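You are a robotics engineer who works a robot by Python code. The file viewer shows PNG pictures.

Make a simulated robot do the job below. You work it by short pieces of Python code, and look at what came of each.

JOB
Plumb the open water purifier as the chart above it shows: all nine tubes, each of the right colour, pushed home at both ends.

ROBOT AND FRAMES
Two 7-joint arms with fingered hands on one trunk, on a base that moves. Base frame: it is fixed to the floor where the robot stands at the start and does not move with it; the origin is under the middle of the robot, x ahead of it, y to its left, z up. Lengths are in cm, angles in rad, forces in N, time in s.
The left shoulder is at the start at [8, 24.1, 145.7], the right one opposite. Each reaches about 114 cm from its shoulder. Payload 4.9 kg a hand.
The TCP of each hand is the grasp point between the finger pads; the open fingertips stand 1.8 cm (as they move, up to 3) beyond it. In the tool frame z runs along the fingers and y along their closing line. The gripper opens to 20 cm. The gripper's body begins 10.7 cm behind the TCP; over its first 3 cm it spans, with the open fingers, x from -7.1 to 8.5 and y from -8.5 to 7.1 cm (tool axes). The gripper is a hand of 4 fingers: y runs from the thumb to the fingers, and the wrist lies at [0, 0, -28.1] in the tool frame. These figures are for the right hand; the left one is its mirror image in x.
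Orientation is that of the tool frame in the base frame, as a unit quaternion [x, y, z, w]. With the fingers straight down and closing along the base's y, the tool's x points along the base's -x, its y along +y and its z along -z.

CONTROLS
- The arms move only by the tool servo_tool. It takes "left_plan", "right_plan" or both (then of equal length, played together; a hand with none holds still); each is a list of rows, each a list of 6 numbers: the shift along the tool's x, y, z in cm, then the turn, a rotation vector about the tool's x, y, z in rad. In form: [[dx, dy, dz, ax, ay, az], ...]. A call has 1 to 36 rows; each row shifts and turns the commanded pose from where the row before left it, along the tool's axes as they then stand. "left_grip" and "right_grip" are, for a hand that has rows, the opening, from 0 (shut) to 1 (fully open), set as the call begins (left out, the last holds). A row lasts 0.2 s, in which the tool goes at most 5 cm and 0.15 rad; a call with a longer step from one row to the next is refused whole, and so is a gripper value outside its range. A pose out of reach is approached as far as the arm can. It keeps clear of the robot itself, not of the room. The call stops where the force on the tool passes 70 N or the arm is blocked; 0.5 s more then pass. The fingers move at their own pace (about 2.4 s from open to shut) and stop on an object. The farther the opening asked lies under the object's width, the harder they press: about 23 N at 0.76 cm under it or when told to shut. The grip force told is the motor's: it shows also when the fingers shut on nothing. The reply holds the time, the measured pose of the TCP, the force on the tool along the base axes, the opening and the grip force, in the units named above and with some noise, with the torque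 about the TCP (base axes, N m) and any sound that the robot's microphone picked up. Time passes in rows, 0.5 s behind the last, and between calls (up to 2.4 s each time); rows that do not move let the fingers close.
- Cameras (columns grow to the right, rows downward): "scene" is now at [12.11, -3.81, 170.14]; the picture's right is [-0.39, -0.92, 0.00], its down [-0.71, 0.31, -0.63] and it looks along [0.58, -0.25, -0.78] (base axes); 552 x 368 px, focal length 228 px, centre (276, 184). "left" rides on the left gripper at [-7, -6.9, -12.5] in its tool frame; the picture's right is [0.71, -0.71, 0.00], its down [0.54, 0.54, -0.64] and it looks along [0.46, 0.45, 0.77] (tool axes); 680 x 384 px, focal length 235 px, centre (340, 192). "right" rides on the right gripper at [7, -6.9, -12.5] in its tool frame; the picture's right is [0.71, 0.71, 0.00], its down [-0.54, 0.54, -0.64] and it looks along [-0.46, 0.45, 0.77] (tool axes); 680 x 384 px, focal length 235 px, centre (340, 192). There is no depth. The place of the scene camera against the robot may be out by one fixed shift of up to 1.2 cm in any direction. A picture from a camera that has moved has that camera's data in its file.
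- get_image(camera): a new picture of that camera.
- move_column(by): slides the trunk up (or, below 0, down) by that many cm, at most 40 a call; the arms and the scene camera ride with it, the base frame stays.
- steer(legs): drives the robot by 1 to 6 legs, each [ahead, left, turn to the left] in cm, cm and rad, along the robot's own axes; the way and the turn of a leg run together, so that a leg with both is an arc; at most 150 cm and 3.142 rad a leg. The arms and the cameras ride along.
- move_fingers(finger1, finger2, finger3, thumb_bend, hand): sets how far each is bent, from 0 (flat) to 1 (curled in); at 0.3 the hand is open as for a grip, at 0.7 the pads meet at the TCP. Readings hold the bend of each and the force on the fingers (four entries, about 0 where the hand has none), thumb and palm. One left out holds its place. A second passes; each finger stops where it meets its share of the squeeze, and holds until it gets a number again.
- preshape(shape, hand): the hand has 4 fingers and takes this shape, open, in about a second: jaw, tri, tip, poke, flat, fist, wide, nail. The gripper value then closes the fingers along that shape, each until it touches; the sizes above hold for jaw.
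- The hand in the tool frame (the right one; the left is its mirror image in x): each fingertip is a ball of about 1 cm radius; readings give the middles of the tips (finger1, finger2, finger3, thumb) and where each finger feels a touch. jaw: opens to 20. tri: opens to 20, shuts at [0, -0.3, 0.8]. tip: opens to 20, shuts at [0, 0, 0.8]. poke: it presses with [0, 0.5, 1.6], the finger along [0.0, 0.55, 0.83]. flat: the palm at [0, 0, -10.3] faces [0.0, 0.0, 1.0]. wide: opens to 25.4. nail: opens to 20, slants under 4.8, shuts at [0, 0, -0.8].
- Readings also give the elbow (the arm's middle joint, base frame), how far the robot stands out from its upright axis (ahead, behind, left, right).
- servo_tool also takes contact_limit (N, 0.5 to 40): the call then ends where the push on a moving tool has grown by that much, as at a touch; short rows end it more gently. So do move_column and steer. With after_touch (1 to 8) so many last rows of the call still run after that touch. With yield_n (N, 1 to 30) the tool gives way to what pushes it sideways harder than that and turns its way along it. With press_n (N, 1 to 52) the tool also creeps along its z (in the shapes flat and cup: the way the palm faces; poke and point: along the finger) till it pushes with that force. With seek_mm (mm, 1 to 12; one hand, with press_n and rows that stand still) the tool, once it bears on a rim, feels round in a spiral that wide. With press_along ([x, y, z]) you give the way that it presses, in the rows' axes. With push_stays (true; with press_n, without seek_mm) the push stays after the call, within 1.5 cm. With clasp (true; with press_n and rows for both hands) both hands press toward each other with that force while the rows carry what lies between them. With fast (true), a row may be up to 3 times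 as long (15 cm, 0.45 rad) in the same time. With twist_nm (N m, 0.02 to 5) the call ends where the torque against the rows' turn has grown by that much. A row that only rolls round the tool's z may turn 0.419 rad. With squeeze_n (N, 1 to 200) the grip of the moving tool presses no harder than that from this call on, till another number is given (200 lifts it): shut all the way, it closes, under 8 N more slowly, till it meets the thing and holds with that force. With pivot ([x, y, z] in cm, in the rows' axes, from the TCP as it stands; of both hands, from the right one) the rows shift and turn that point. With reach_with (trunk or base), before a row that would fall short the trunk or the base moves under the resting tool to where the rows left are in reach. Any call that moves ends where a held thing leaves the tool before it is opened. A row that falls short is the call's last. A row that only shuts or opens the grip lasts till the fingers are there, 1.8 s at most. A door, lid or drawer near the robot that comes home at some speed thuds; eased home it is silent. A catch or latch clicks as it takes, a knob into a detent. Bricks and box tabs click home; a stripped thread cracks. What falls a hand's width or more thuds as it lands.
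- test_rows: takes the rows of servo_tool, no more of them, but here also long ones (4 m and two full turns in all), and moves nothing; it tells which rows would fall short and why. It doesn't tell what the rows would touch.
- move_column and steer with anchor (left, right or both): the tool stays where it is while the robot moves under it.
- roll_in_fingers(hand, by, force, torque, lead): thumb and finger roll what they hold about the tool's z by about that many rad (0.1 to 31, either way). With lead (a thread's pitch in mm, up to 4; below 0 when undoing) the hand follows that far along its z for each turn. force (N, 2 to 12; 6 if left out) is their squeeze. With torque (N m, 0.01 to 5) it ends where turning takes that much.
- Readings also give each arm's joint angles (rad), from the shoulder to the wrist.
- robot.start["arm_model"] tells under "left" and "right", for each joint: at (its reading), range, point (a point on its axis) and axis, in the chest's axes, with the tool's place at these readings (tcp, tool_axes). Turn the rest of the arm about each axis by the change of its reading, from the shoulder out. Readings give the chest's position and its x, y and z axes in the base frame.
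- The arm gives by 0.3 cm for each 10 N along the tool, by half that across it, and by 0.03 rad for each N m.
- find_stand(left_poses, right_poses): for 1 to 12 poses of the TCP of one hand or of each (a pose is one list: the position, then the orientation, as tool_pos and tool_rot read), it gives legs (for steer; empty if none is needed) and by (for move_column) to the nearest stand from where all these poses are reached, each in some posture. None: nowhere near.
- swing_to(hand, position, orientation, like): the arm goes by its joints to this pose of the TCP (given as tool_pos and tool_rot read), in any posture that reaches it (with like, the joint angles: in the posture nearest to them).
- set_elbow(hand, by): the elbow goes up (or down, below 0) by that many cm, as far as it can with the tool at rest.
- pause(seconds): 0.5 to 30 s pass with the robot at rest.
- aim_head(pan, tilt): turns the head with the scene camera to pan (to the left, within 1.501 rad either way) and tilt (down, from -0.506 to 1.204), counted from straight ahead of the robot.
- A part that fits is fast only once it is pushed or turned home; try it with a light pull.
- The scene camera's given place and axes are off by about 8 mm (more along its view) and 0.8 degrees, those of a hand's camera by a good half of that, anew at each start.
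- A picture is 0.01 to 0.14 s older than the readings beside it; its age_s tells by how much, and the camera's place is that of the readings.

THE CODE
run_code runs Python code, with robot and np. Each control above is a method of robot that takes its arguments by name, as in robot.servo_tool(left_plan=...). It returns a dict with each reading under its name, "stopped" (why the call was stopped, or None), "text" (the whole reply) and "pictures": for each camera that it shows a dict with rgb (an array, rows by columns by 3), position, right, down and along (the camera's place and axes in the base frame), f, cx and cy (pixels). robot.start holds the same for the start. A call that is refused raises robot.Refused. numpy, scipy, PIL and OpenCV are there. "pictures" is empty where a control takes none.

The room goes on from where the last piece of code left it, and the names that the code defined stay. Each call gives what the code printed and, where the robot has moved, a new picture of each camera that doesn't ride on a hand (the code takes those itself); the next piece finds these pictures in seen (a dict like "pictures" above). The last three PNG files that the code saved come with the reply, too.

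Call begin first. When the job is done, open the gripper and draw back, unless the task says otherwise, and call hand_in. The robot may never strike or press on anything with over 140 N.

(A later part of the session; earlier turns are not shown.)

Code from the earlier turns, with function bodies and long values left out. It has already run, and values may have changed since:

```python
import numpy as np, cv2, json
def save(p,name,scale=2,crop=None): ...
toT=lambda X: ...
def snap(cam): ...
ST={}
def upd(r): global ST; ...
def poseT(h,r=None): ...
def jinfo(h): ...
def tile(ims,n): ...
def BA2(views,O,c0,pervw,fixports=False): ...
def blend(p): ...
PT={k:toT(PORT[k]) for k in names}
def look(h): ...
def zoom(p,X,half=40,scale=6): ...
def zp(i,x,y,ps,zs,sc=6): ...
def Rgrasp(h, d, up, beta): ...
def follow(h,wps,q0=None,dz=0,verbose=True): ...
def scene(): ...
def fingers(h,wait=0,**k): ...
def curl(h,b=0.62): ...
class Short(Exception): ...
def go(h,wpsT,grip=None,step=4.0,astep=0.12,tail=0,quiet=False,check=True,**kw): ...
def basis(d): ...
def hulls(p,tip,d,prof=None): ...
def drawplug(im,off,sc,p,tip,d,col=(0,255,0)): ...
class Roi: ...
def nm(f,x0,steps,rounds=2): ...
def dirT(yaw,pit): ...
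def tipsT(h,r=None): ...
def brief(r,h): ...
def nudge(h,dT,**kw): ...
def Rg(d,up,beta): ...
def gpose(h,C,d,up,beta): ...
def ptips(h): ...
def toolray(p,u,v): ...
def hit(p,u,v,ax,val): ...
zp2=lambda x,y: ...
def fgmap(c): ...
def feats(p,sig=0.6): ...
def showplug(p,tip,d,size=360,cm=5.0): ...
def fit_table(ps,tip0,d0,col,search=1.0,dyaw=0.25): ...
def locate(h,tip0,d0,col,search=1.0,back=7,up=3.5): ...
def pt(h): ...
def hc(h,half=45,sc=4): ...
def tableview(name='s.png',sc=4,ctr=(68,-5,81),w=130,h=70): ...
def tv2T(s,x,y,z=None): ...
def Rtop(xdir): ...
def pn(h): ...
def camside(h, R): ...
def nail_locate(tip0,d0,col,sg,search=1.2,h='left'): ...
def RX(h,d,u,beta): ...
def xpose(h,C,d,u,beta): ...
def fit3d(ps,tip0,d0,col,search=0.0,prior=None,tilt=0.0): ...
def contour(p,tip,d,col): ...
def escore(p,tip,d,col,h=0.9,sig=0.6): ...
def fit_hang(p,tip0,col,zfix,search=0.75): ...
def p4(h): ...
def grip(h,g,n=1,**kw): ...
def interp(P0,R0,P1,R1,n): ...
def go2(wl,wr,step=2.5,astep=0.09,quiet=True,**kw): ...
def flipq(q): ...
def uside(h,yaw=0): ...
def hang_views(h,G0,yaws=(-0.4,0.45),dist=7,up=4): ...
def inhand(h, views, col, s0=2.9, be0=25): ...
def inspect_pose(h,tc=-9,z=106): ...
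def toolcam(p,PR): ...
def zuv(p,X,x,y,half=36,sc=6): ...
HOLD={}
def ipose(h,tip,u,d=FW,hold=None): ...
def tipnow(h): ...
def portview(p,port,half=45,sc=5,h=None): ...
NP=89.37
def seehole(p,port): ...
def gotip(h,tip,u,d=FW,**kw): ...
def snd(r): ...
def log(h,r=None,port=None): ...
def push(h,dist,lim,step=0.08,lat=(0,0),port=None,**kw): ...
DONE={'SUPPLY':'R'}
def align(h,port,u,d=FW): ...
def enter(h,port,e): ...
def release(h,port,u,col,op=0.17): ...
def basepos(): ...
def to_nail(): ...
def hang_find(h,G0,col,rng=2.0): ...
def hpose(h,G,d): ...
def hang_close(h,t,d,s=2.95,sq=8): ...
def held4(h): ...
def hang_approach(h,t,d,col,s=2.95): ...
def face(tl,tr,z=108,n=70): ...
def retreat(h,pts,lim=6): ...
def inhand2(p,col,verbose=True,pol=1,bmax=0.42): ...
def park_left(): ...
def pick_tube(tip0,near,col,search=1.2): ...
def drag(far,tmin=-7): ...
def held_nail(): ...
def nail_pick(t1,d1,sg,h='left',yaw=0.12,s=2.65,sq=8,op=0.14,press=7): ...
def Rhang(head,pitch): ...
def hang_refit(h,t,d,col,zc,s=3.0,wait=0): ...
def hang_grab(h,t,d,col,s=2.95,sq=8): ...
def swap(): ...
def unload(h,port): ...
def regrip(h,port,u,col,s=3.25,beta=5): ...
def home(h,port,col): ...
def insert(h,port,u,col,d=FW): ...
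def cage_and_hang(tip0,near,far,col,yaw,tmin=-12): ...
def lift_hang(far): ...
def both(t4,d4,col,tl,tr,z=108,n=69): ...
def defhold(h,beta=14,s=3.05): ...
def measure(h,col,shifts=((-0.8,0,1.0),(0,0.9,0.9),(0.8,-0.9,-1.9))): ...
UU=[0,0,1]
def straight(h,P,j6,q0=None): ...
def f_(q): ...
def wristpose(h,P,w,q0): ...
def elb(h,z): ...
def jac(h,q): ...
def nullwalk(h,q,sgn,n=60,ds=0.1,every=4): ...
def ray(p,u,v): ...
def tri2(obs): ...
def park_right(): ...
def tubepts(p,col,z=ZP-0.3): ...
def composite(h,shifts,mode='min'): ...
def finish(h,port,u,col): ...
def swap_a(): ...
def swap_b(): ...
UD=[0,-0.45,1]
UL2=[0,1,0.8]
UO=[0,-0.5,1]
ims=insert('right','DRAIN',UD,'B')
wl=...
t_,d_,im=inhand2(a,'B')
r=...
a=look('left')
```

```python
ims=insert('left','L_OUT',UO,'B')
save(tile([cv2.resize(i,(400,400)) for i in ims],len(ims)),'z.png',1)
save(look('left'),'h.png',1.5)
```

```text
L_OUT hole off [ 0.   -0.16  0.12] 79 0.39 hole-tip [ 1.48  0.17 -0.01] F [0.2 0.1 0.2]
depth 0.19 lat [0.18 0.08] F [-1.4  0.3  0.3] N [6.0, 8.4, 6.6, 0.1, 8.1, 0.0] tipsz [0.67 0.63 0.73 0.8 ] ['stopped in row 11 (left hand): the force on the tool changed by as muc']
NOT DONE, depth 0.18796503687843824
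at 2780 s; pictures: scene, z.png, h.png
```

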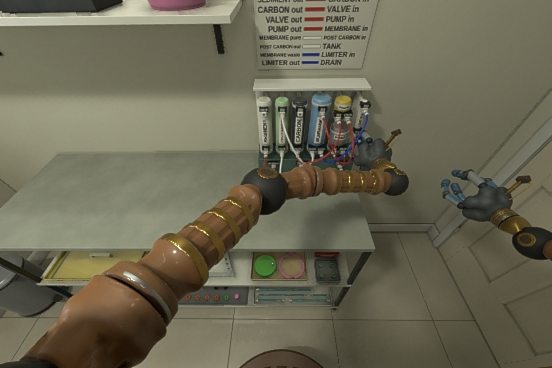

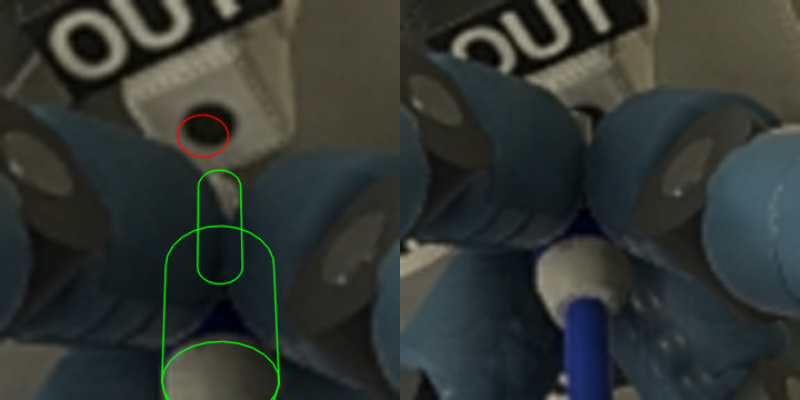

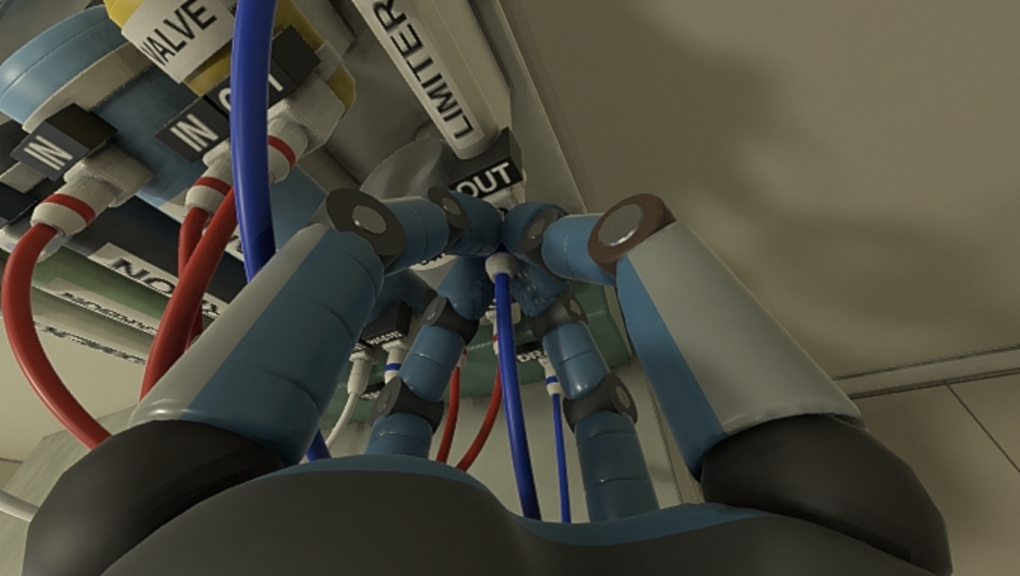

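```python
nudge('left',[-0.45,0,0],step=0.3);nudge('left',[0,-0.27,0.03],step=0.3)
i0=zoom(snap('left'),(338,160),30,7)[0]
r=push('left',1.15,4,port='L_OUT')
i1=zoom(snap('left'),(338,160),30,7)[0]
save(tile([i0,i1],2),'z.png',1)
```

```text
depth 0.54 lat [-0.28  0.05] F [-0.7 -0.6 -1.1] N [5.6, 8.6, 6.6, 0.0, 7.6, 0.0] tipsz [0.67 0.63 0.73 0.8 ] ['stopped in row 15 (left hand): the force on the tool changed by as muc']
at 2785 s; pictures: scene, z.png
```

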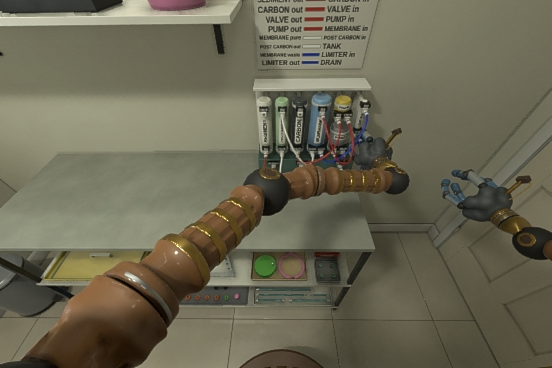

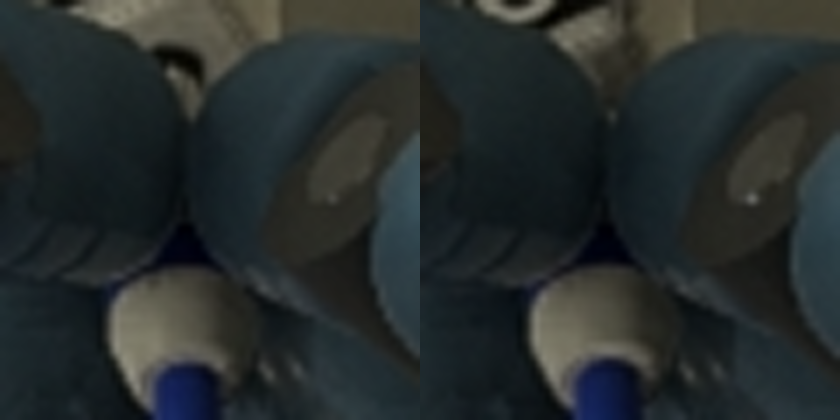

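```python
ims=finish('left','L_OUT',UO,'B')
save(tile([cv2.resize(i,(400,400)) for i in ims],len(ims)),'z.png',1)
save(look('left'),'h.png',1.5)
```

```text
depth 0.74 lat [-0.27  0.15] F [-2.2  0.4 -0.1] N [6.3, 8.7, 6.7, 0.1, 7.8, 0.0] tipsz [0.67 0.63 0.73 0.8 ] ['stopped in row 5 (left hand): the force on the tool changed by as much']
depth 0.74 lat [-0.16  0.09] F [-4.7  1.5  0.5] N [12.5, 14.6, 12.8, 0.0, 13.9, 0.0] tipsz [0.67 0.71 0.7  0.67] []
depth 1.05 lat [-0.27  0.13] F [-3.7 -0.4 -0.2] N [12.2, 14.6, 12.7, 0.0, 14.0, 0.0] tipsz [0.67 0.71 0.7  0.67] []
depth 1.11 lat [-0.3   0.14] F [-9.9  1.5 -1.4] N [12.9, 16.7, 13.4, 0.1, 14.1, 0.0] tipsz [0.64 0.71 0.7  0.67] []
depth 1.05 lat [-0.29  0.12] F [-13.6   3.3   1.3] N [14.4, 17.5, 13.8, 0.0, 14.4, 0.0] tipsz [0.64 0.72 0.7  0.68] []
depth 1.42 lat [-0.17  0.11] F [-17.    3.5  -0.7] N [14.4, 18.1, 14.3, 0.0, 14.3, 0.1] tipsz [0.52 0.72 0.7  0.68] []
NO SNAP
depth 1.16 lat [-0.25  0.07] F [-0.1  0.9  0.4] N [12.8, 14.6, 12.9, 0.0, 14.5, 0.0] tipsz [0.65 0.7  0.7  0.67] []
seen depth [ 1.49 -0.04 -0.01] 0.32
w 0.93 gf 7.9 [[-1.47, -0.01, 0.79], [0.07, 1.36, 0.81], [1.38, -0.01, 0.78], [-0.03, -1.27, 0.88]] N [6.2, 7.5, 6.5, 0.0, 8.8, 0.1] F [ 1.1 -2.1 -0.4]
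depth 1.62 lat [ 0.05 -0.05] F [-2.9 -1.1  1. ] N [13.7, 14.9, 13.9, 0.1, 16.8, 0.0] tipsz [0.79 0.8  0.78 0.88] []
depth 1.65 lat [ 0.02 -0.06] F [-7.1 -0.7  1.4] N [15.0, 16.1, 14.2, 0.0, 17.2, 0.0] tipsz [0.79 0.8  0.78 0.88] []
depth 1.75 lat [-0.1  -0.02] F [-11.6   0.5   0.9] N [16.1, 17.1, 14.4, 0.1, 17.3, 0.0] tipsz [0.79 0.8  0.78 0.88] []
depth 2.27 lat [-0.03  0.08] F [-8.7 -0.6  1.4] N [16.1, 16.8, 14.2, 0.1, 17.4, 0.0] tipsz [0.79 0.8  0.78 0.88] ['heard: snap']
depth 2.32 lat [-0.02  0.09] F [-10.   -0.    1.1] N [18.3, 16.8, 14.6, 0.0, 17.3, 0.0] tipsz [0.79 0.8  0.78 0.88] []
depth 2.28 lat [0.02 0.09] F [ 0.6 -1.7  2.2] N [15.1, 14.8, 13.7, 0.0, 17.2, 0.0] tipsz [0.79 0.8  0.78 0.88] []
depth 1.98 lat [0.08 0.05] F [ 6.8 -2.3  1.8] N [14.2, 13.9, 13.2, 0.0, 17.0, 0.0] tipsz [0.79 0.8  0.78 0.88] []
PULL 6.8 ok False
NOT DONE, depth 2.0065528998001554
at 2808 s; pictures: scene, z.png, h.png
```

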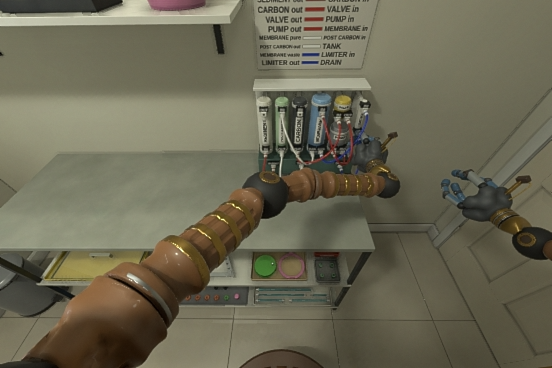

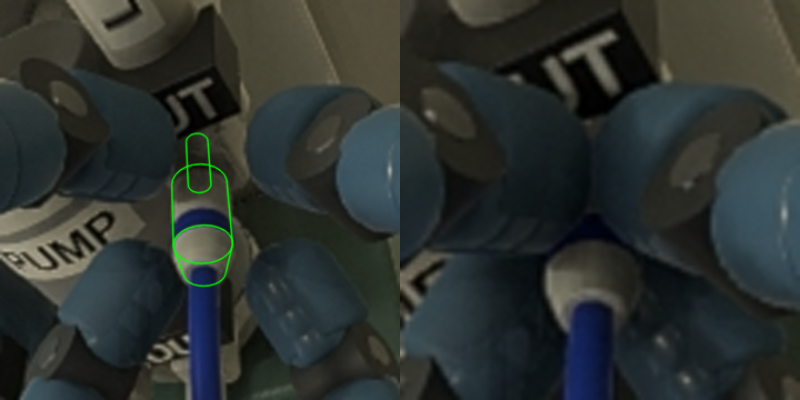

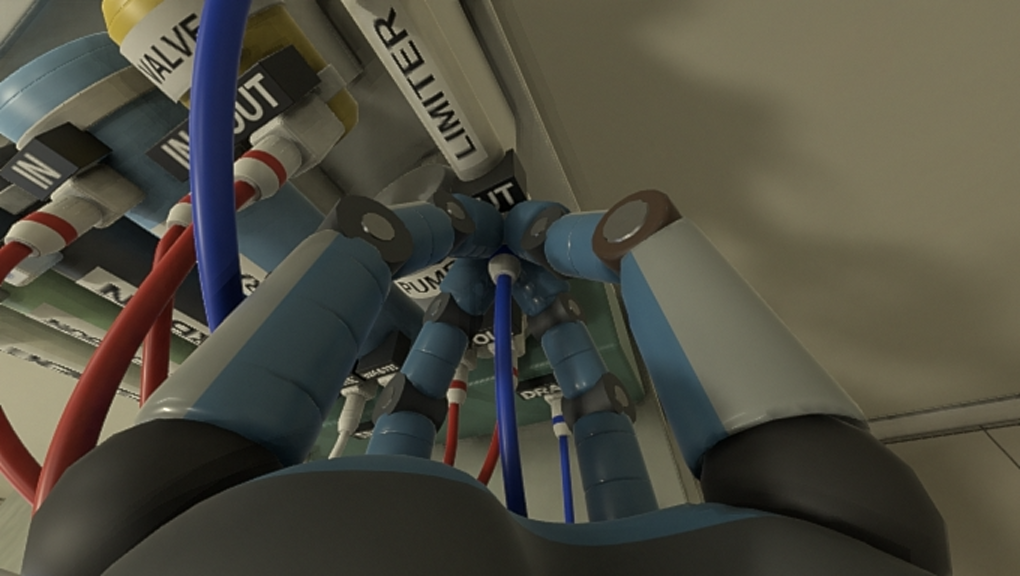

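```python
def avgstate(h,n=4):
    ds=[];Fs=[]
    for i in range(n):
        r=upd(robot.pause(seconds=0.5));ds.append(tipnow(h)[0][0]-NP);Fs.append(toT(r[h+'_wrist_force'])[0])
    print('depth',np.round(np.mean(ds),2),np.round(ds,2),'Fn',np.round(np.mean(Fs),1))
avgstate('left')
r=push('left',0.5,12,step=0.0625,port='L_OUT');avgstate('left')
r=push('left',-0.7,30,step=0.07,port='L_OUT');avgstate('left')
F_=toT(ST['left_wrist_force'])[0];nudge('left',[F_*0.05,0,0]);avgstate('left',2)
```

```text
depth 2.01 [2.02 2.02 2.01 2.01] Fn -1.2
depth 2.17 lat [-0.06  0.07] F [-10.    0.9   2.2] N [19.4, 16.4, 14.2, 0.0, 16.3, 0.1] tipsz [0.79 0.8  0.78 0.88] []
depth 2.17 [2.17 2.17 2.17 2.17] Fn -10.2
depth 2.0 lat [-0.   -0.11] F [ 3.5 -4.2  2.6] N [15.2, 13.6, 13.5, 0.1, 17.6, 0.0] tipsz [0.79 0.8  0.78 0.88] []
depth 1.99 [2.   1.99 1.99 1.99] Fn 3.6
depth 2.01 [2.01 2.01] Fn -0.3
at 2819 s; pictures: scene
```

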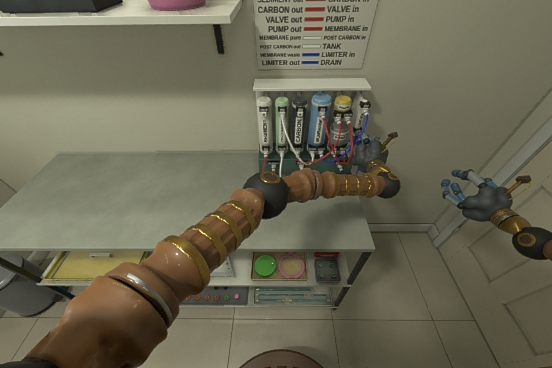

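```python
DONE['L_OUT']='B'
im=release('left','L_OUT',UO,'B');save(im,'z.png',1.5)
save(look('left'),'h.png',1.4)
```

```text
seen depth [ 2.1  -0.03 -0.01] 0.3
at 2823 s; pictures: scene, z.png, h.png
```

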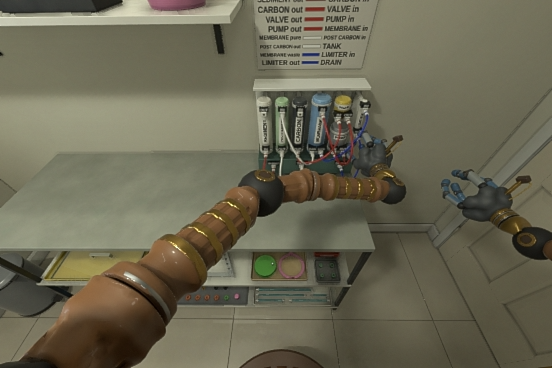

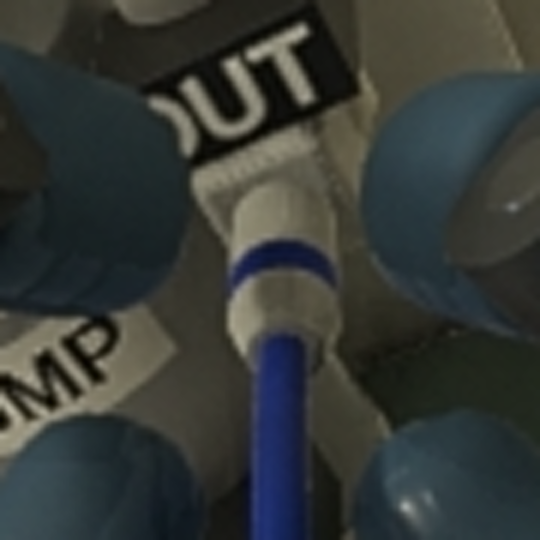

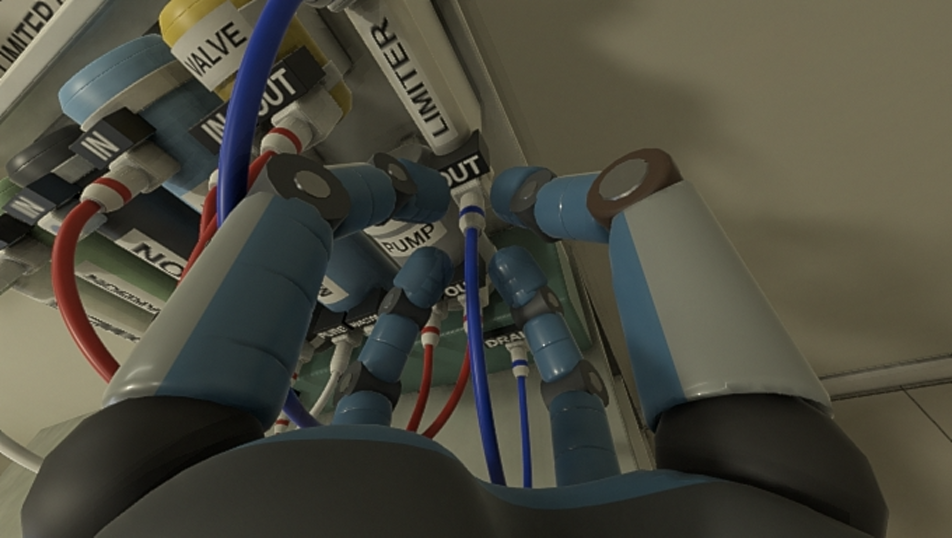

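```python
retreat('left',[(-4,-1.5,1.5),(-13,-3,4),(-17,0,9),(-15,45,14)],lim=5)
park_left();park_right();jinfo('left')
TV=tableview(ctr=(68,-14,90),w=120,h=90)
```

```text
right t 2848.2 posT [ 59.58 -56.28 110.64] F [0.4 0.5 0.9] ff [0.0, 0.0, 0.0, 0.1, 0.0, 0.0] 
[1.581, 1.124, -1.353, 2.241, 1.47, -1.199, -2.218] [  9.622 -86.862 113.53 ]
left [1.229, 1.569, -1.52, 1.805, 1.581, -1.616, -1.004] elbow [ 24.8  43.  132.1] chest [ -1.5 -22.1 131.9]
at 2848 s; pictures: scene, s.png
```

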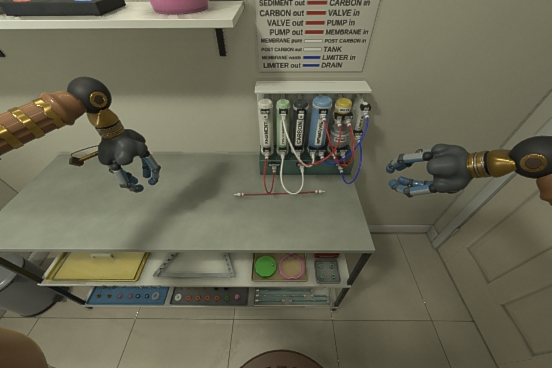

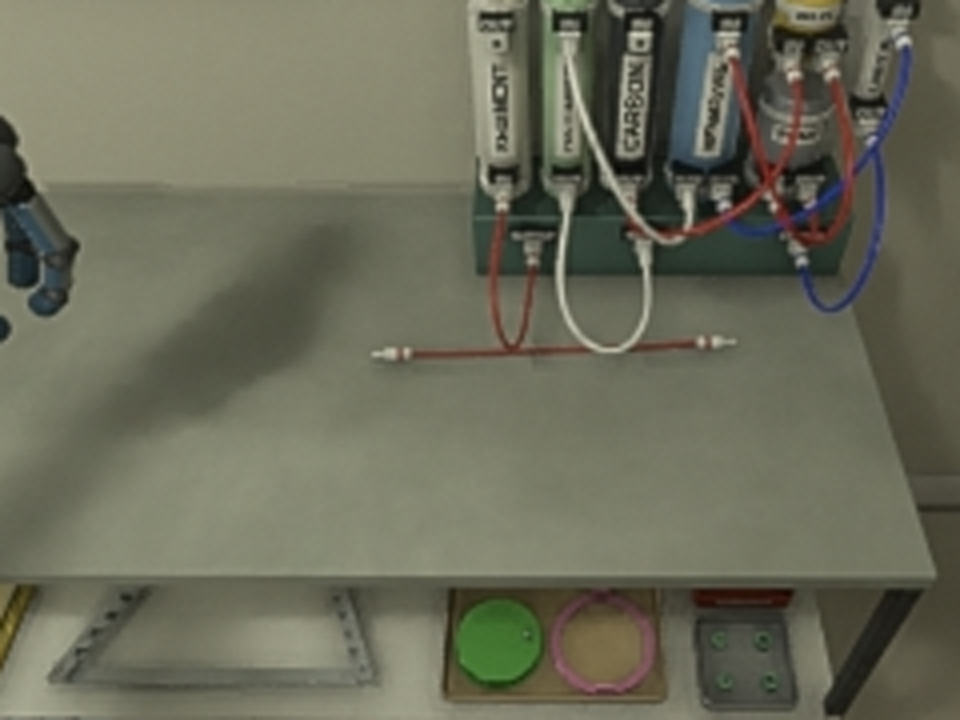

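```python
tip0,near,far=tv2T(TV,371,355),tv2T(TV,470,353),tv2T(TV,736,341);print(tip0,near,far)
t1,d1,im0=pick_tube(tip0,near,'R')
ims=[im0]+nail_pick(t1,d1,1,yaw=-0.42,op=0.13,s=5.9,sq=6,press=4)
save(tile([cv2.resize(i,(360,360)) for i in ims],len(ims)),'z.png',1)
save(scene(),'s.png',4,crop=(180,100,350,230))
```

```text
[77.407 -0.25  80.62 ] [ 77.674 -11.393  80.62 ] [ 79.395 -41.604  80.62 ]
plug [77.28 -0.41 80.62] [-0.048  0.999  0.   ] score 0.75
left t 2864.0 posT [77.55 -6.24 80.18] F [ 1.  -0.9  0.5] ff [0.0, 0.1, 0.1, 0.1, 0.0, 0.0] STOP
   > stopped in row 10 (left hand): the force on the tool changed by as much as was asked; the commanded pose now lies on the row's line, as far along as the tool got
w 2.65 gf 0.1 f2 [ 0.    2.23 -0.87] th [ 0.   -2.3  -0.83] N [0.1, 2.2, 0.1, 0.0, 1.6, 0.0] F [ 0.3 -0.2  3.1] z 80.13
w 0.0 gf 6.0 f2 [ 0.    1.12 -0.72] th [-0.06 -0.85 -0.75] N [3.3, 0.6, 3.3, 0.0, 0.4, 0.1] F [ 0.2 -0.3  6.1] z 80.31
w 0.0 gf 5.7 f2 [-0.03  1.02 -0.72] th [-0.06 -0.85 -0.75] N [0.0, 0.0, 0.0, 0.1, 0.0, 0.0] F [ 0.2 -0.  -0.2] z 82.91
at 2872 s; pictures: scene, z.png, s.png
```

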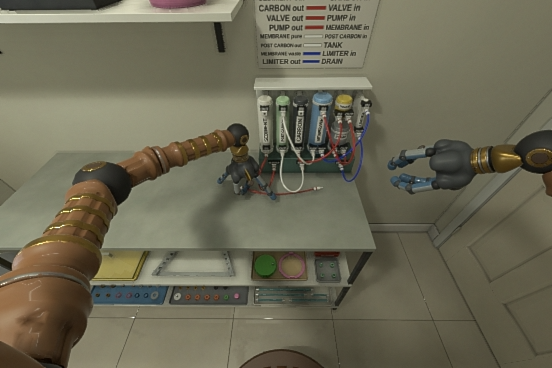

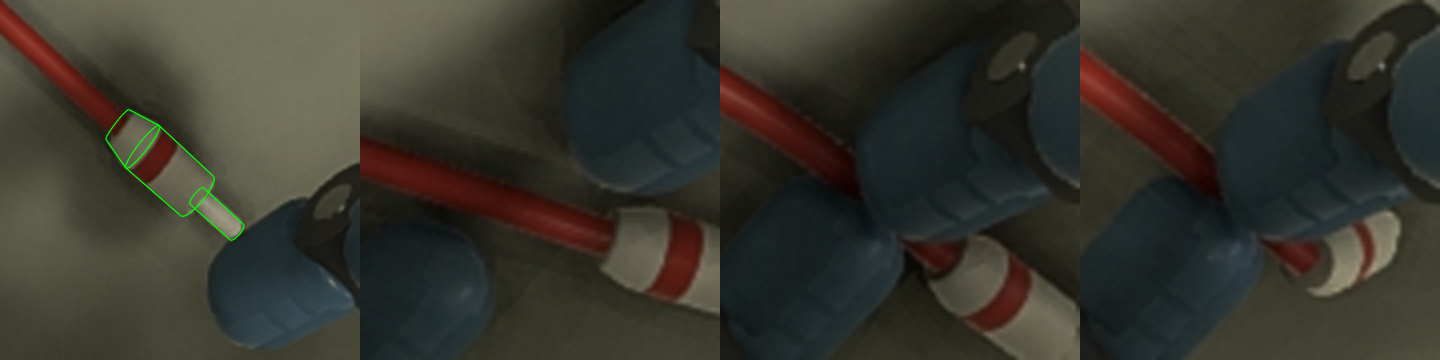

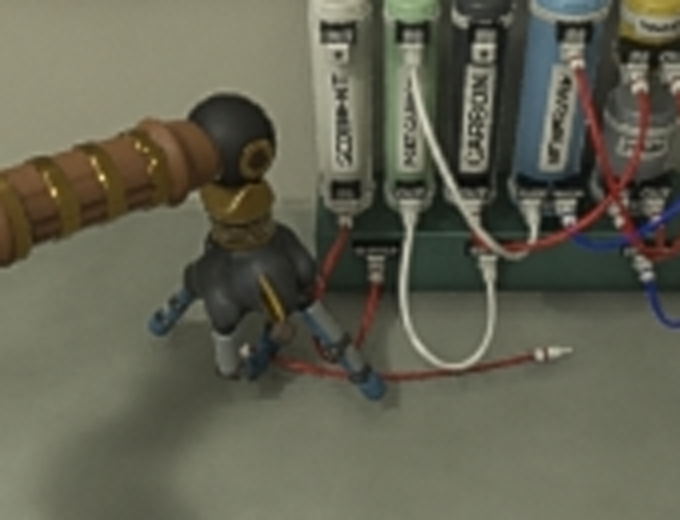

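```python
P,R=poseT('left')
go('left',[(np.array([75,5,83.5]),R),(np.array([70,16,84.5]),Rtop([0.1,1,0])),(np.array([67,28,85.]),Rtop([0,1,0]))],step=1.3,astep=0.06,quiet=True);pn('left')
TV=scene();save(TV,'s.png',4,crop=(130,100,350,250))
lift_hang(np.array([70,-8,80.]))
t4,d4,ims2,ps=hang_find('right',np.array([66.2,-10.2,93.4]),'R');jinfo('right');jinfo('left')
save(tile([cv2.resize(i,(360,360)) for i in ims2],2),'z.png',1)
```

```text
w 0.0 gf 6.6 f2 [-0.03  1.02 -0.72] th [-0.06 -0.85 -0.75] N [0.0, 0.0, 0.0, 0.1, 0.0, 0.0] F [-0.8 -0.2 -0.1] z 85.0
w 0.0 gf 5.9 f2 [ 0.    1.09 -0.75] th [-0.06 -0.85 -0.75] N [0.0, 0.0, 0.1, 0.0, 0.0, 0.0] F [ 0.6 -0.5 -0.2] z 121.89
hanging [ 66.38 -10.55  90.2 ] [ 0.002  0.025 -1.   ] 0.67
right [0.435, 1.288, -1.384, 1.389, 1.717, -1.457, -1.892] elbow [ 47.1 -60.6 119.1] chest [ -1.3 -21.9 130.6]
left [1.314, 0.81, -1.431, 2.429, 0.367, -0.798, 0.565] elbow [ 18.1  32.6 100.3] chest [ -1.3 -21.9 130.6]
at 2902 s; pictures: scene, s.png, z.png
```

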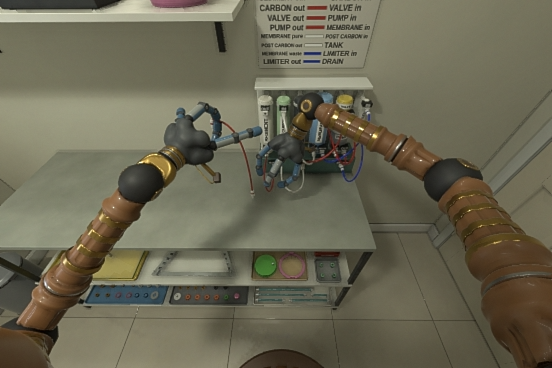

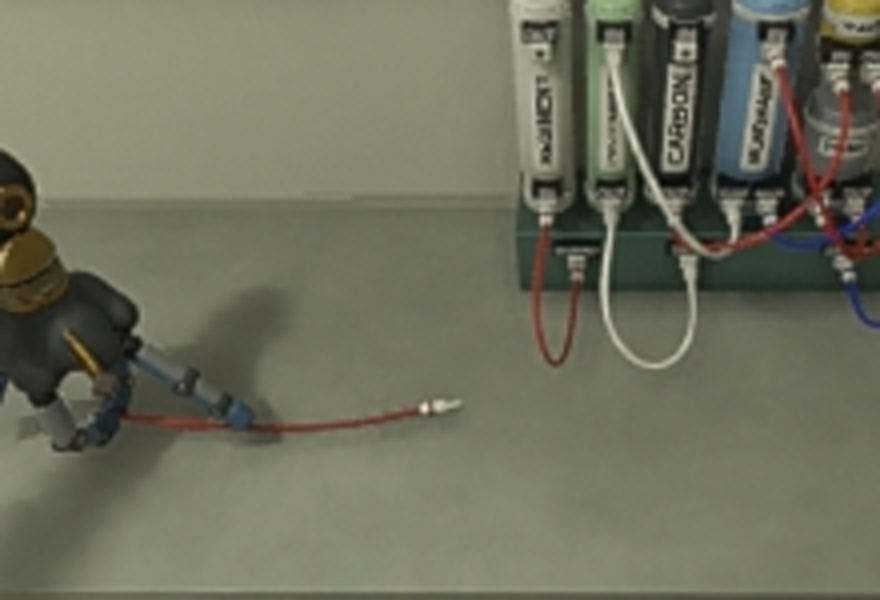

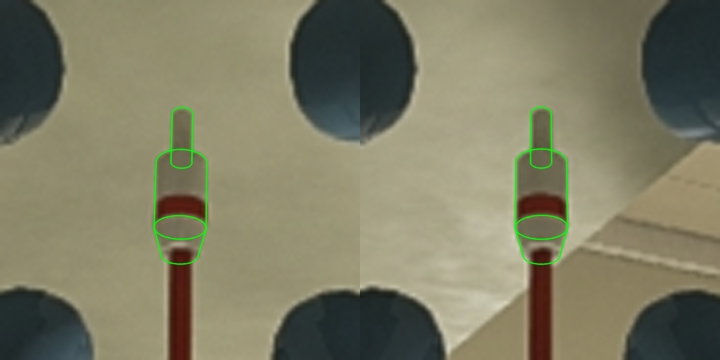

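```python
ok,imsA=hang_grab('right',t4,d4,'R',s=3.1);jinfo('right')
assert ok and ST['right_joint angles'][5]<-0.5
swap_a();swap_b();jinfo('right');jinfo('left')
t,d,ims2,ps=hang_find('left',np.array([65,-13.2,93.8]),'R',rng=2.7)
save(tile([cv2.resize(i,(360,360)) for i in imsA+ims2],4),'z.png',1)
```

```text
refit [ 66.32 -10.51  90.18] [ 0.002  0.026 -1.   ] 0.81 grip centre off [-0.03  0.01 -0.1 ]
w 1.15 gf 8.4 [[1.43, 0.01, 0.77], [-0.02, 1.51, 0.77], [-1.42, -0.06, 0.79], [0.06, -1.36, 0.79]] N [7.3, 7.0, 7.6, 0.0, 6.0, 0.0] F [-0.2  0.4  0.2]
right [0.492, 1.189, -1.478, 1.663, 1.447, -1.166, -1.26] elbow [ 44.7 -62.1 114.5] chest [ -1.4 -21.9 130.6]
w 1.17 gf 7.5 [[1.43, 0.01, 0.77], [0.08, 1.51, 0.78], [-1.42, -0.06, 0.79], [0.06, -1.36, 0.79]] N [6.9, 6.1, 6.4, 0.0, 6.0, 0.0] F [ 0.5 -0.1  0.6]
left t 2917.5 posT [66.01  7.03 89.08] F [-0.6 -0.8  1. ] ff [0.0, 0.0, 0.0, 0.0, 0.0, 0.0] STOP
   > stopped in row 19 (left hand): the force on the tool changed by as much as was asked; the commanded pose now lies on the row's line, as far along as the tool got
w 1.16 gf 8.2 [[1.43, 0.01, 0.77], [0.08, 1.51, 0.78], [-1.42, -0.06, 0.79], [0.06, -1.36, 0.79]] N [7.1, 6.3, 6.7, 0.1, 6.1, 0.1] F [ 0.1 -0.9 -0.3]
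w 1.17 gf 8.0 [[1.43, 0.01, 0.77], [0.08, 1.51, 0.78], [-1.42, -0.06, 0.79], [-0.02, -1.34, 0.72]] N [6.7, 6.1, 6.7, 0.0, 5.9, 0.0] F [-0.4 -0.9 -0.6]
right [0.527, 1.763, -1.611, 2.155, 0.464, -1.21, -1.484] elbow [ 46.1 -64.5 139.3] chest [ -1.4 -21.7 131.2]
left [1.471, 1.253, -1.403, 1.963, 1.374, -1.267, -0.068] elbow [ 14.3  44.3 118. ] chest [ -1.4 -21.7 131.2]
hanging [ 66.62 -13.09  90.48] [ 0.03  -0.052 -0.998] 0.38
at 2947 s; pictures: scene, z.png
```

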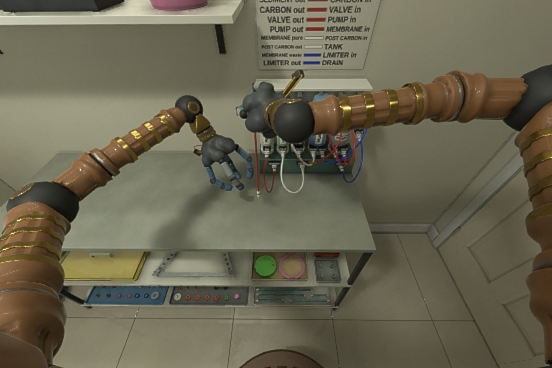

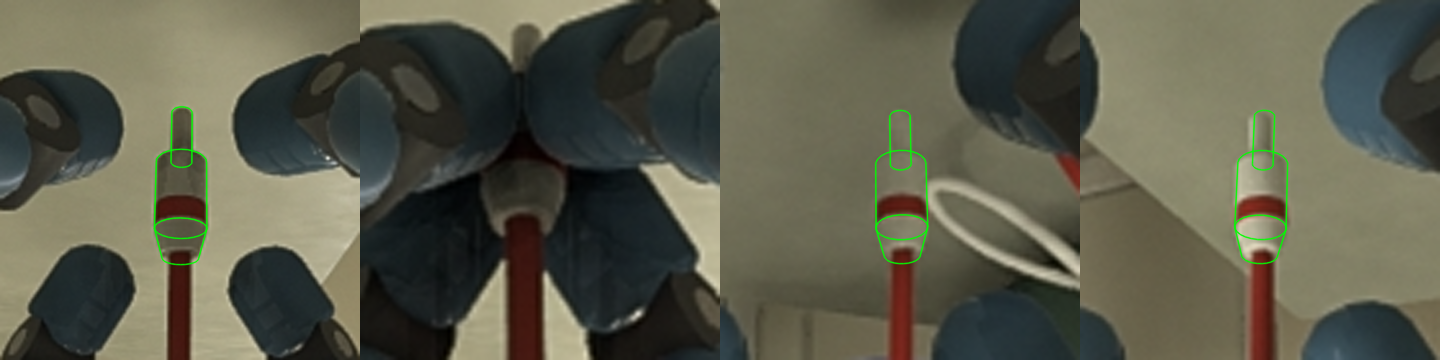

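```python
ok,ims3=hang_grab('left',t,d,'R',s=3.1);print(ok);assert ok
face(-12,-30,z=113,n=68)
defhold('left');defhold('right')
wl=[ipose('left',[77,-12,115],[0,0.3,1])];wr=[ipose('right',[83,-29,114],UU)]
print(follow('right',wr+[ipose('right',PT['CARB_IN']+[1.6,0,0],UU)]),follow('left',wl+[ipose('left',PT['SED_OUT']+[1.6,0,0],UU)]))
go2(wl,wr,step=1.1,astep=0.06);p4('left');p4('right')
qc=composite('right',((0,1.8,0),(0,-3.6,0),(0,0,0.6),(0,1.8,-0.6)),'min')
t_,d_,im=inhand2(qc,'R')
z_=np.clip(zoom(qc,(338,165),32,10)[0].astype(float)*1.3,0,255).astype(np.uint8)
save(tile([cv2.resize(im,(640,640)),z_],2),'z.png',1)
a=look('right');save(a,'h.png',1.5)
```

```text
refit [ 66.7  -12.96  90.48] [ 0.021 -0.033 -0.999] 0.46 grip centre off [-0.01  0.03  0.13]
w 0.86 gf 7.3 [[-1.42, -0.08, 0.79], [-0.09, 1.52, 0.81], [1.38, -0.02, 0.67], [-0.07, -1.17, 0.78]] N [5.4, 6.6, 4.0, 0.0, 7.2, 0.0] F [-0.1 -0.3 -0.1]
True
w 0.89 gf 8.0 [[-1.25, -0.07, 0.73], [0.1, 1.53, 0.81], [1.49, -0.01, 0.75], [-0.07, -1.17, 0.78]] N [6.7, 9.4, 5.2, 0.1, 8.1, 0.1] F [ 0.1  0.2 -0.4]
w 1.17 gf 7.5 [[1.43, 0.01, 0.77], [0.08, 1.51, 0.78], [-1.42, -0.06, 0.79], [-0.02, -1.34, 0.72]] N [6.6, 6.2, 6.9, 0.1, 5.7, 0.0] F [ 0.6 -0.  -0.6]
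left [0.841, 1.358, -1.85, 2.44, -0.162, -1.529, -1.883] elbow [ 37.7  31.8 120.7] chest [ -1.3 -21.9 131.2]
right [0.658, 1.7, -2.023, 2.424, -0.044, -1.623, -1.47] elbow [ 43.5 -70.1 135.3] chest [ -1.3 -21.9 131.2]
[ 79. -29. 114.] [ 0.6   1.66 -1.88  2.1   0.13 -1.43 -2.06] 0.0 [ 45. -68. 134.]
[ 87. -29. 113.] [ 0.57  1.57 -1.84  1.88  0.1  -1.27 -2.16] 0.0 [ 46. -67. 130.]
[ 73. -12. 115.] [ 0.78  1.45 -1.76  2.3   0.01 -1.44 -2.02] 0.0 [ 40.  31. 125.]
[ 87. -15. 113.] [ 0.56  1.54 -1.81  1.86  0.09 -1.28 -2.2 ] 0.0 [ 46.  23. 129.]
(array([ 0.572,  1.573, -1.838,  1.876,  0.102, -1.269, -2.158]), np.float64(0.002509550001202813)) (array([ 0.557,  1.541, -1.81 ,  1.864,  0.094, -1.278, -2.198]), np.float64(0.004810843493082035))
w 0.87 gf 8.4 [[-1.22, -0.05, 0.72], [0.1, 1.53, 0.81], [1.49, -0.01, 0.75], [-0.07, -1.17, 0.78]] N [6.7, 9.8, 5.1, 0.0, 7.4, 0.0] F [-0.   0.1  0.7]
w 1.17 gf 8.1 [[1.43, 0.01, 0.77], [0.08, 1.51, 0.78], [-1.42, -0.06, 0.79], [-0.02, -1.34, 0.72]] N [6.6, 6.2, 6.8, 0.1, 5.5, 0.0] F [0.2 0.5 0. ]
right hold s 2.96 beta [ 6.5 -2.6] off 0.07 tip [ 0.21 -0.25  3.7 ] score 4.76
at 2976 s; pictures: scene, z.png, h.png
```

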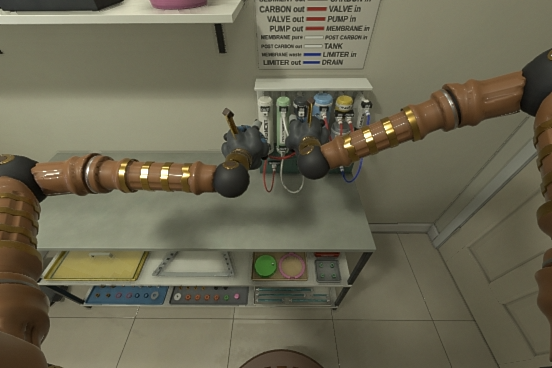

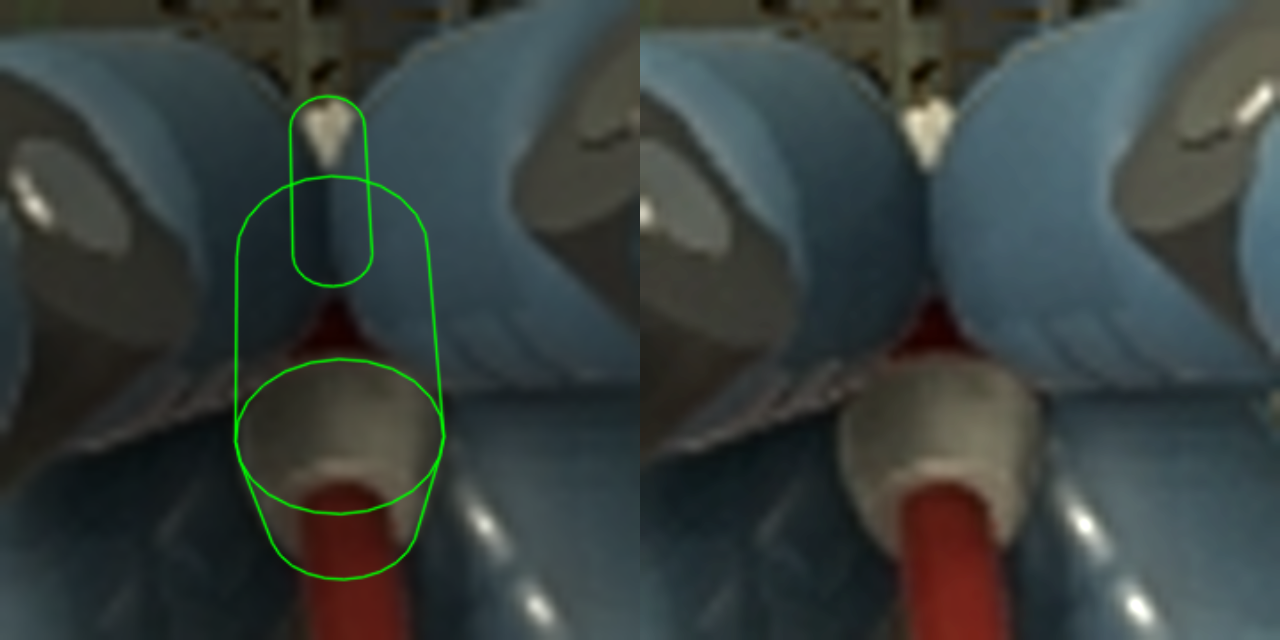

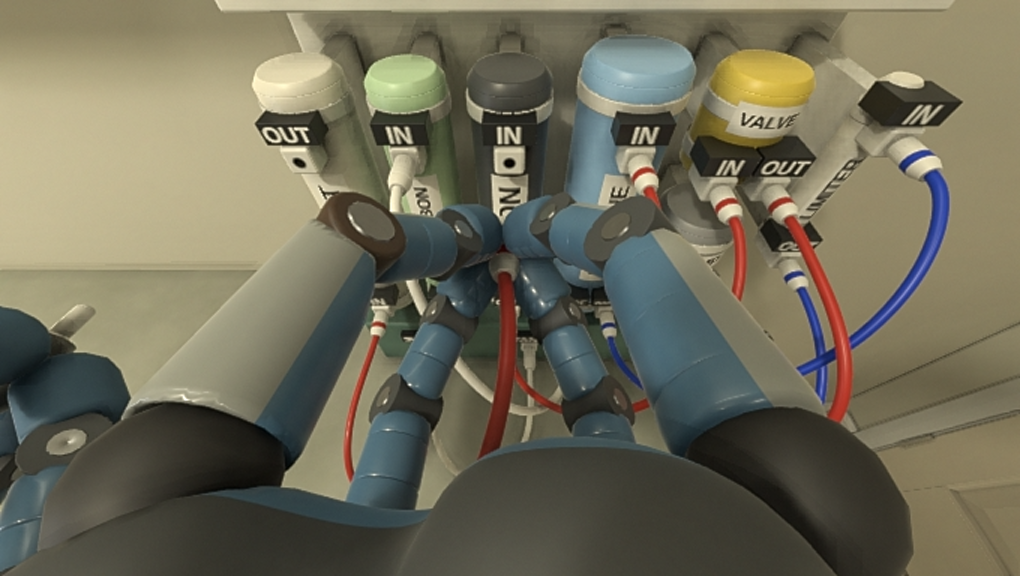

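```python
HOLD['right']=(t_,d_)
gotip('left',[82,-12.8,113.5],[0,0.2,1],step=0.9)
ims=insert('right','CARB_IN',UU,'R')
save(tile([cv2.resize(i,(400,400)) for i in ims],len(ims)),'z.png',1)
save(look('right'),'h.png',1.5);p4('left')
```

```text
CARB_IN hole off [ 0.   -0.05 -0.06] 121 0.38 hole-tip [ 1.45 -0.07 -0.04] F [-0.8  0.4  0.1]
depth 0.11 lat [-0.01 -0.09] F [-0.4  0.1  1.3] N [7.0, 6.8, 7.2, 0.0, 6.2, 0.1] tipsz [0.77 0.78 0.79 0.72] ['stopped in row 11 (right hand): the force on the tool changed by as mu']
NOT DONE, depth 0.11445163290633786
w 0.86 gf 7.3 [[-1.34, -0.14, 0.75], [0.1, 1.53, 0.81], [1.51, -0.09, 0.67], [-0.07, -1.17, 0.78]] N [6.8, 8.9, 6.4, 0.0, 7.3, 0.0] F [ 0.8 -0.5 -0.8]
at 2989 s; pictures: scene, z.png, h.png
```

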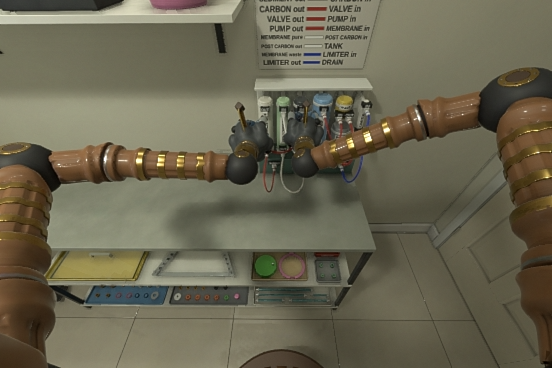

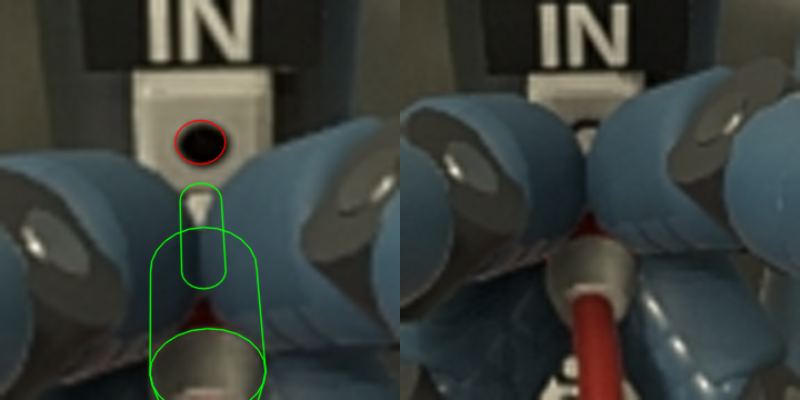

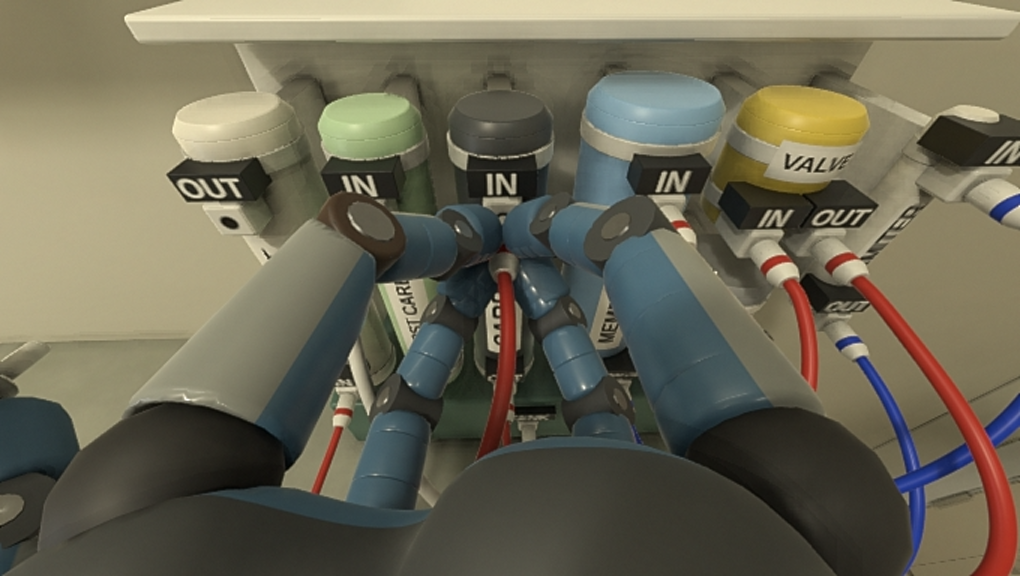

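```python
nudge('right',[-0.35,0,0],step=0.3);nudge('right',[0,0,0.16],step=0.3)
i0=zoom(snap('right'),(338,160),30,7)[0]
r=push('right',1.15,4,port='CARB_IN')
i1=zoom(snap('right'),(338,160),30,7)[0]
ims=[i0,i1]
if tipnow('right')[0][0]-NP>0.35: ims+=finish('right','CARB_IN',UU,'R')
save(tile([cv2.resize(i,(400,400)) for i in ims],len(ims)),'z.png',1)
save(look('right'),'h.png',1.5);p4('left')
```

```text
depth 0.59 lat [-0.03  0.13] F [-0.2 -0.7 -0.1] N [6.9, 6.8, 7.3, 0.0, 6.1, 0.1] tipsz [0.77 0.78 0.79 0.72] ['stopped in row 14 (right hand): the force on the tool changed by as mu']
depth 0.82 lat [0.01 0.01] F [-3.6 -0.  -0.8] N [6.8, 6.9, 7.5, 0.0, 6.3, 0.0] tipsz [0.77 0.78 0.69 0.72] []
depth 1.07 lat [0.03 0.08] F [-5.3 -0.2  0.7] N [13.8, 13.3, 13.9, 0.0, 12.6, 0.0] tipsz [0.67 0.75 0.69 0.68] []
depth 1.09 lat [0.01 0.06] F [-7.6 -0.9 -0.6] N [14.2, 14.3, 13.9, 0.1, 12.5, 0.1] tipsz [0.67 0.75 0.69 0.68] []
depth 1.22 lat [0.05 0.01] F [-12.9  -1.2   0.7] N [15.0, 15.1, 14.4, 0.0, 13.1, 0.0] tipsz [0.67 0.75 0.69 0.68] []
depth 1.6 lat [-0.01  0.08] F [-9.  -0.7  0.8] N [15.0, 14.9, 13.9, 0.0, 13.1, 0.1] tipsz [0.67 0.75 0.69 0.68] ['heard: snap']
depth 1.74 lat [ 0.05 -0.02] F [-8.9 -2.5  0.5] N [15.3, 15.1, 13.9, 0.0, 12.7, 0.1] tipsz [0.67 0.76 0.69 0.68] []
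depth 1.69 lat [ 0.03 -0.02] F [ 0.8 -0.9  0.5] N [14.1, 13.9, 13.2, 0.0, 12.4, 0.0] tipsz [0.67 0.72 0.69 0.68] []
depth 1.52 lat [-0.1  0.1] F [ 4.2 -0.2  0.2] N [13.4, 13.3, 12.9, 0.1, 12.2, 0.0] tipsz [0.67 0.72 0.71 0.68] []
PULL 4.2 ok True
seen depth [ 1.38 -0.02 -0.  ] 0.4
w 0.86 gf 7.8 [[-1.34, -0.14, 0.75], [0.17, 1.64, 0.77], [1.51, -0.09, 0.67], [-0.07, -1.17, 0.78]] N [6.9, 8.8, 6.4, 0.0, 7.3, 0.1] F [ 0.1 -0.2 -0.1]
at 3008 s; pictures: scene, z.png, h.png
```

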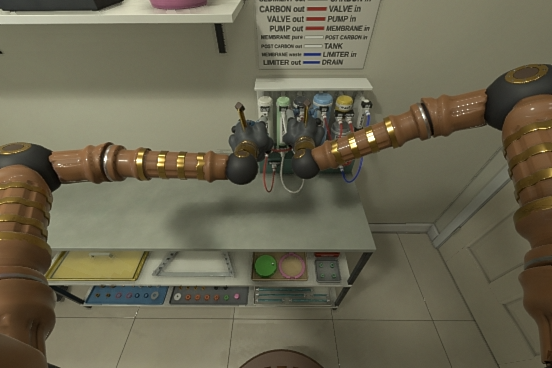

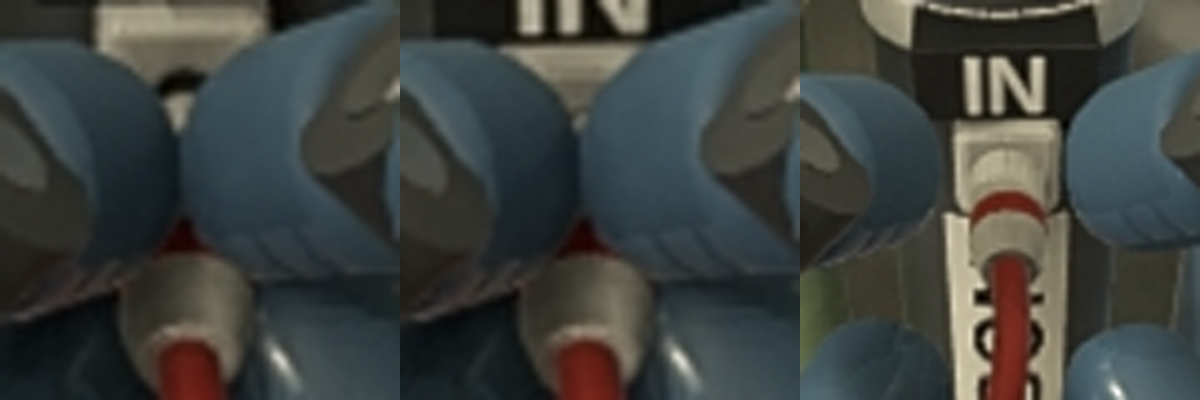

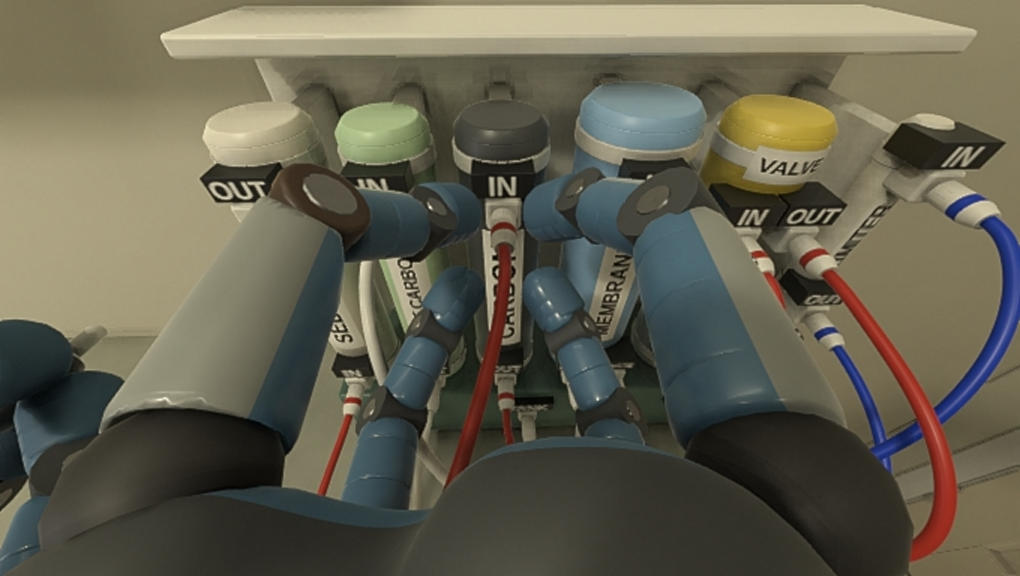

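```python
retreat('right',[(-2.5,-0.5,3),(-7,-3,9),(-12,-26,10)])
gotip('left',[83,-11,113.5],UU,step=0.8,astep=0.05)
qc=composite('left',((0,1.0,0),(0,0.5,-1),(0,-1.5,1)),'min')
t_,d_,im=inhand2(qc,'R')
z_=np.clip(zoom(qc,(338,165),32,10)[0].astype(float)*1.3,0,255).astype(np.uint8)
save(tile([cv2.resize(im,(640,640)),z_],2),'z.png',1)
a=look('left');save(a,'h.png',1.5);p4('left')
```

```text
left hold s 2.62 beta [-2.5  1.5] off -0.04 tip [0.17 0.15 3.38] score 2.92
w 0.87 gf 7.9 [[-1.22, -0.09, 0.68], [0.04, 1.66, 0.9], [1.51, -0.09, 0.67], [-0.06, -1.13, 0.79]] N [7.1, 9.4, 6.3, 0.0, 7.3, 0.1] F [-0.4 -0.3  0.9]
at 3024 s; pictures: scene, z.png, h.png
```

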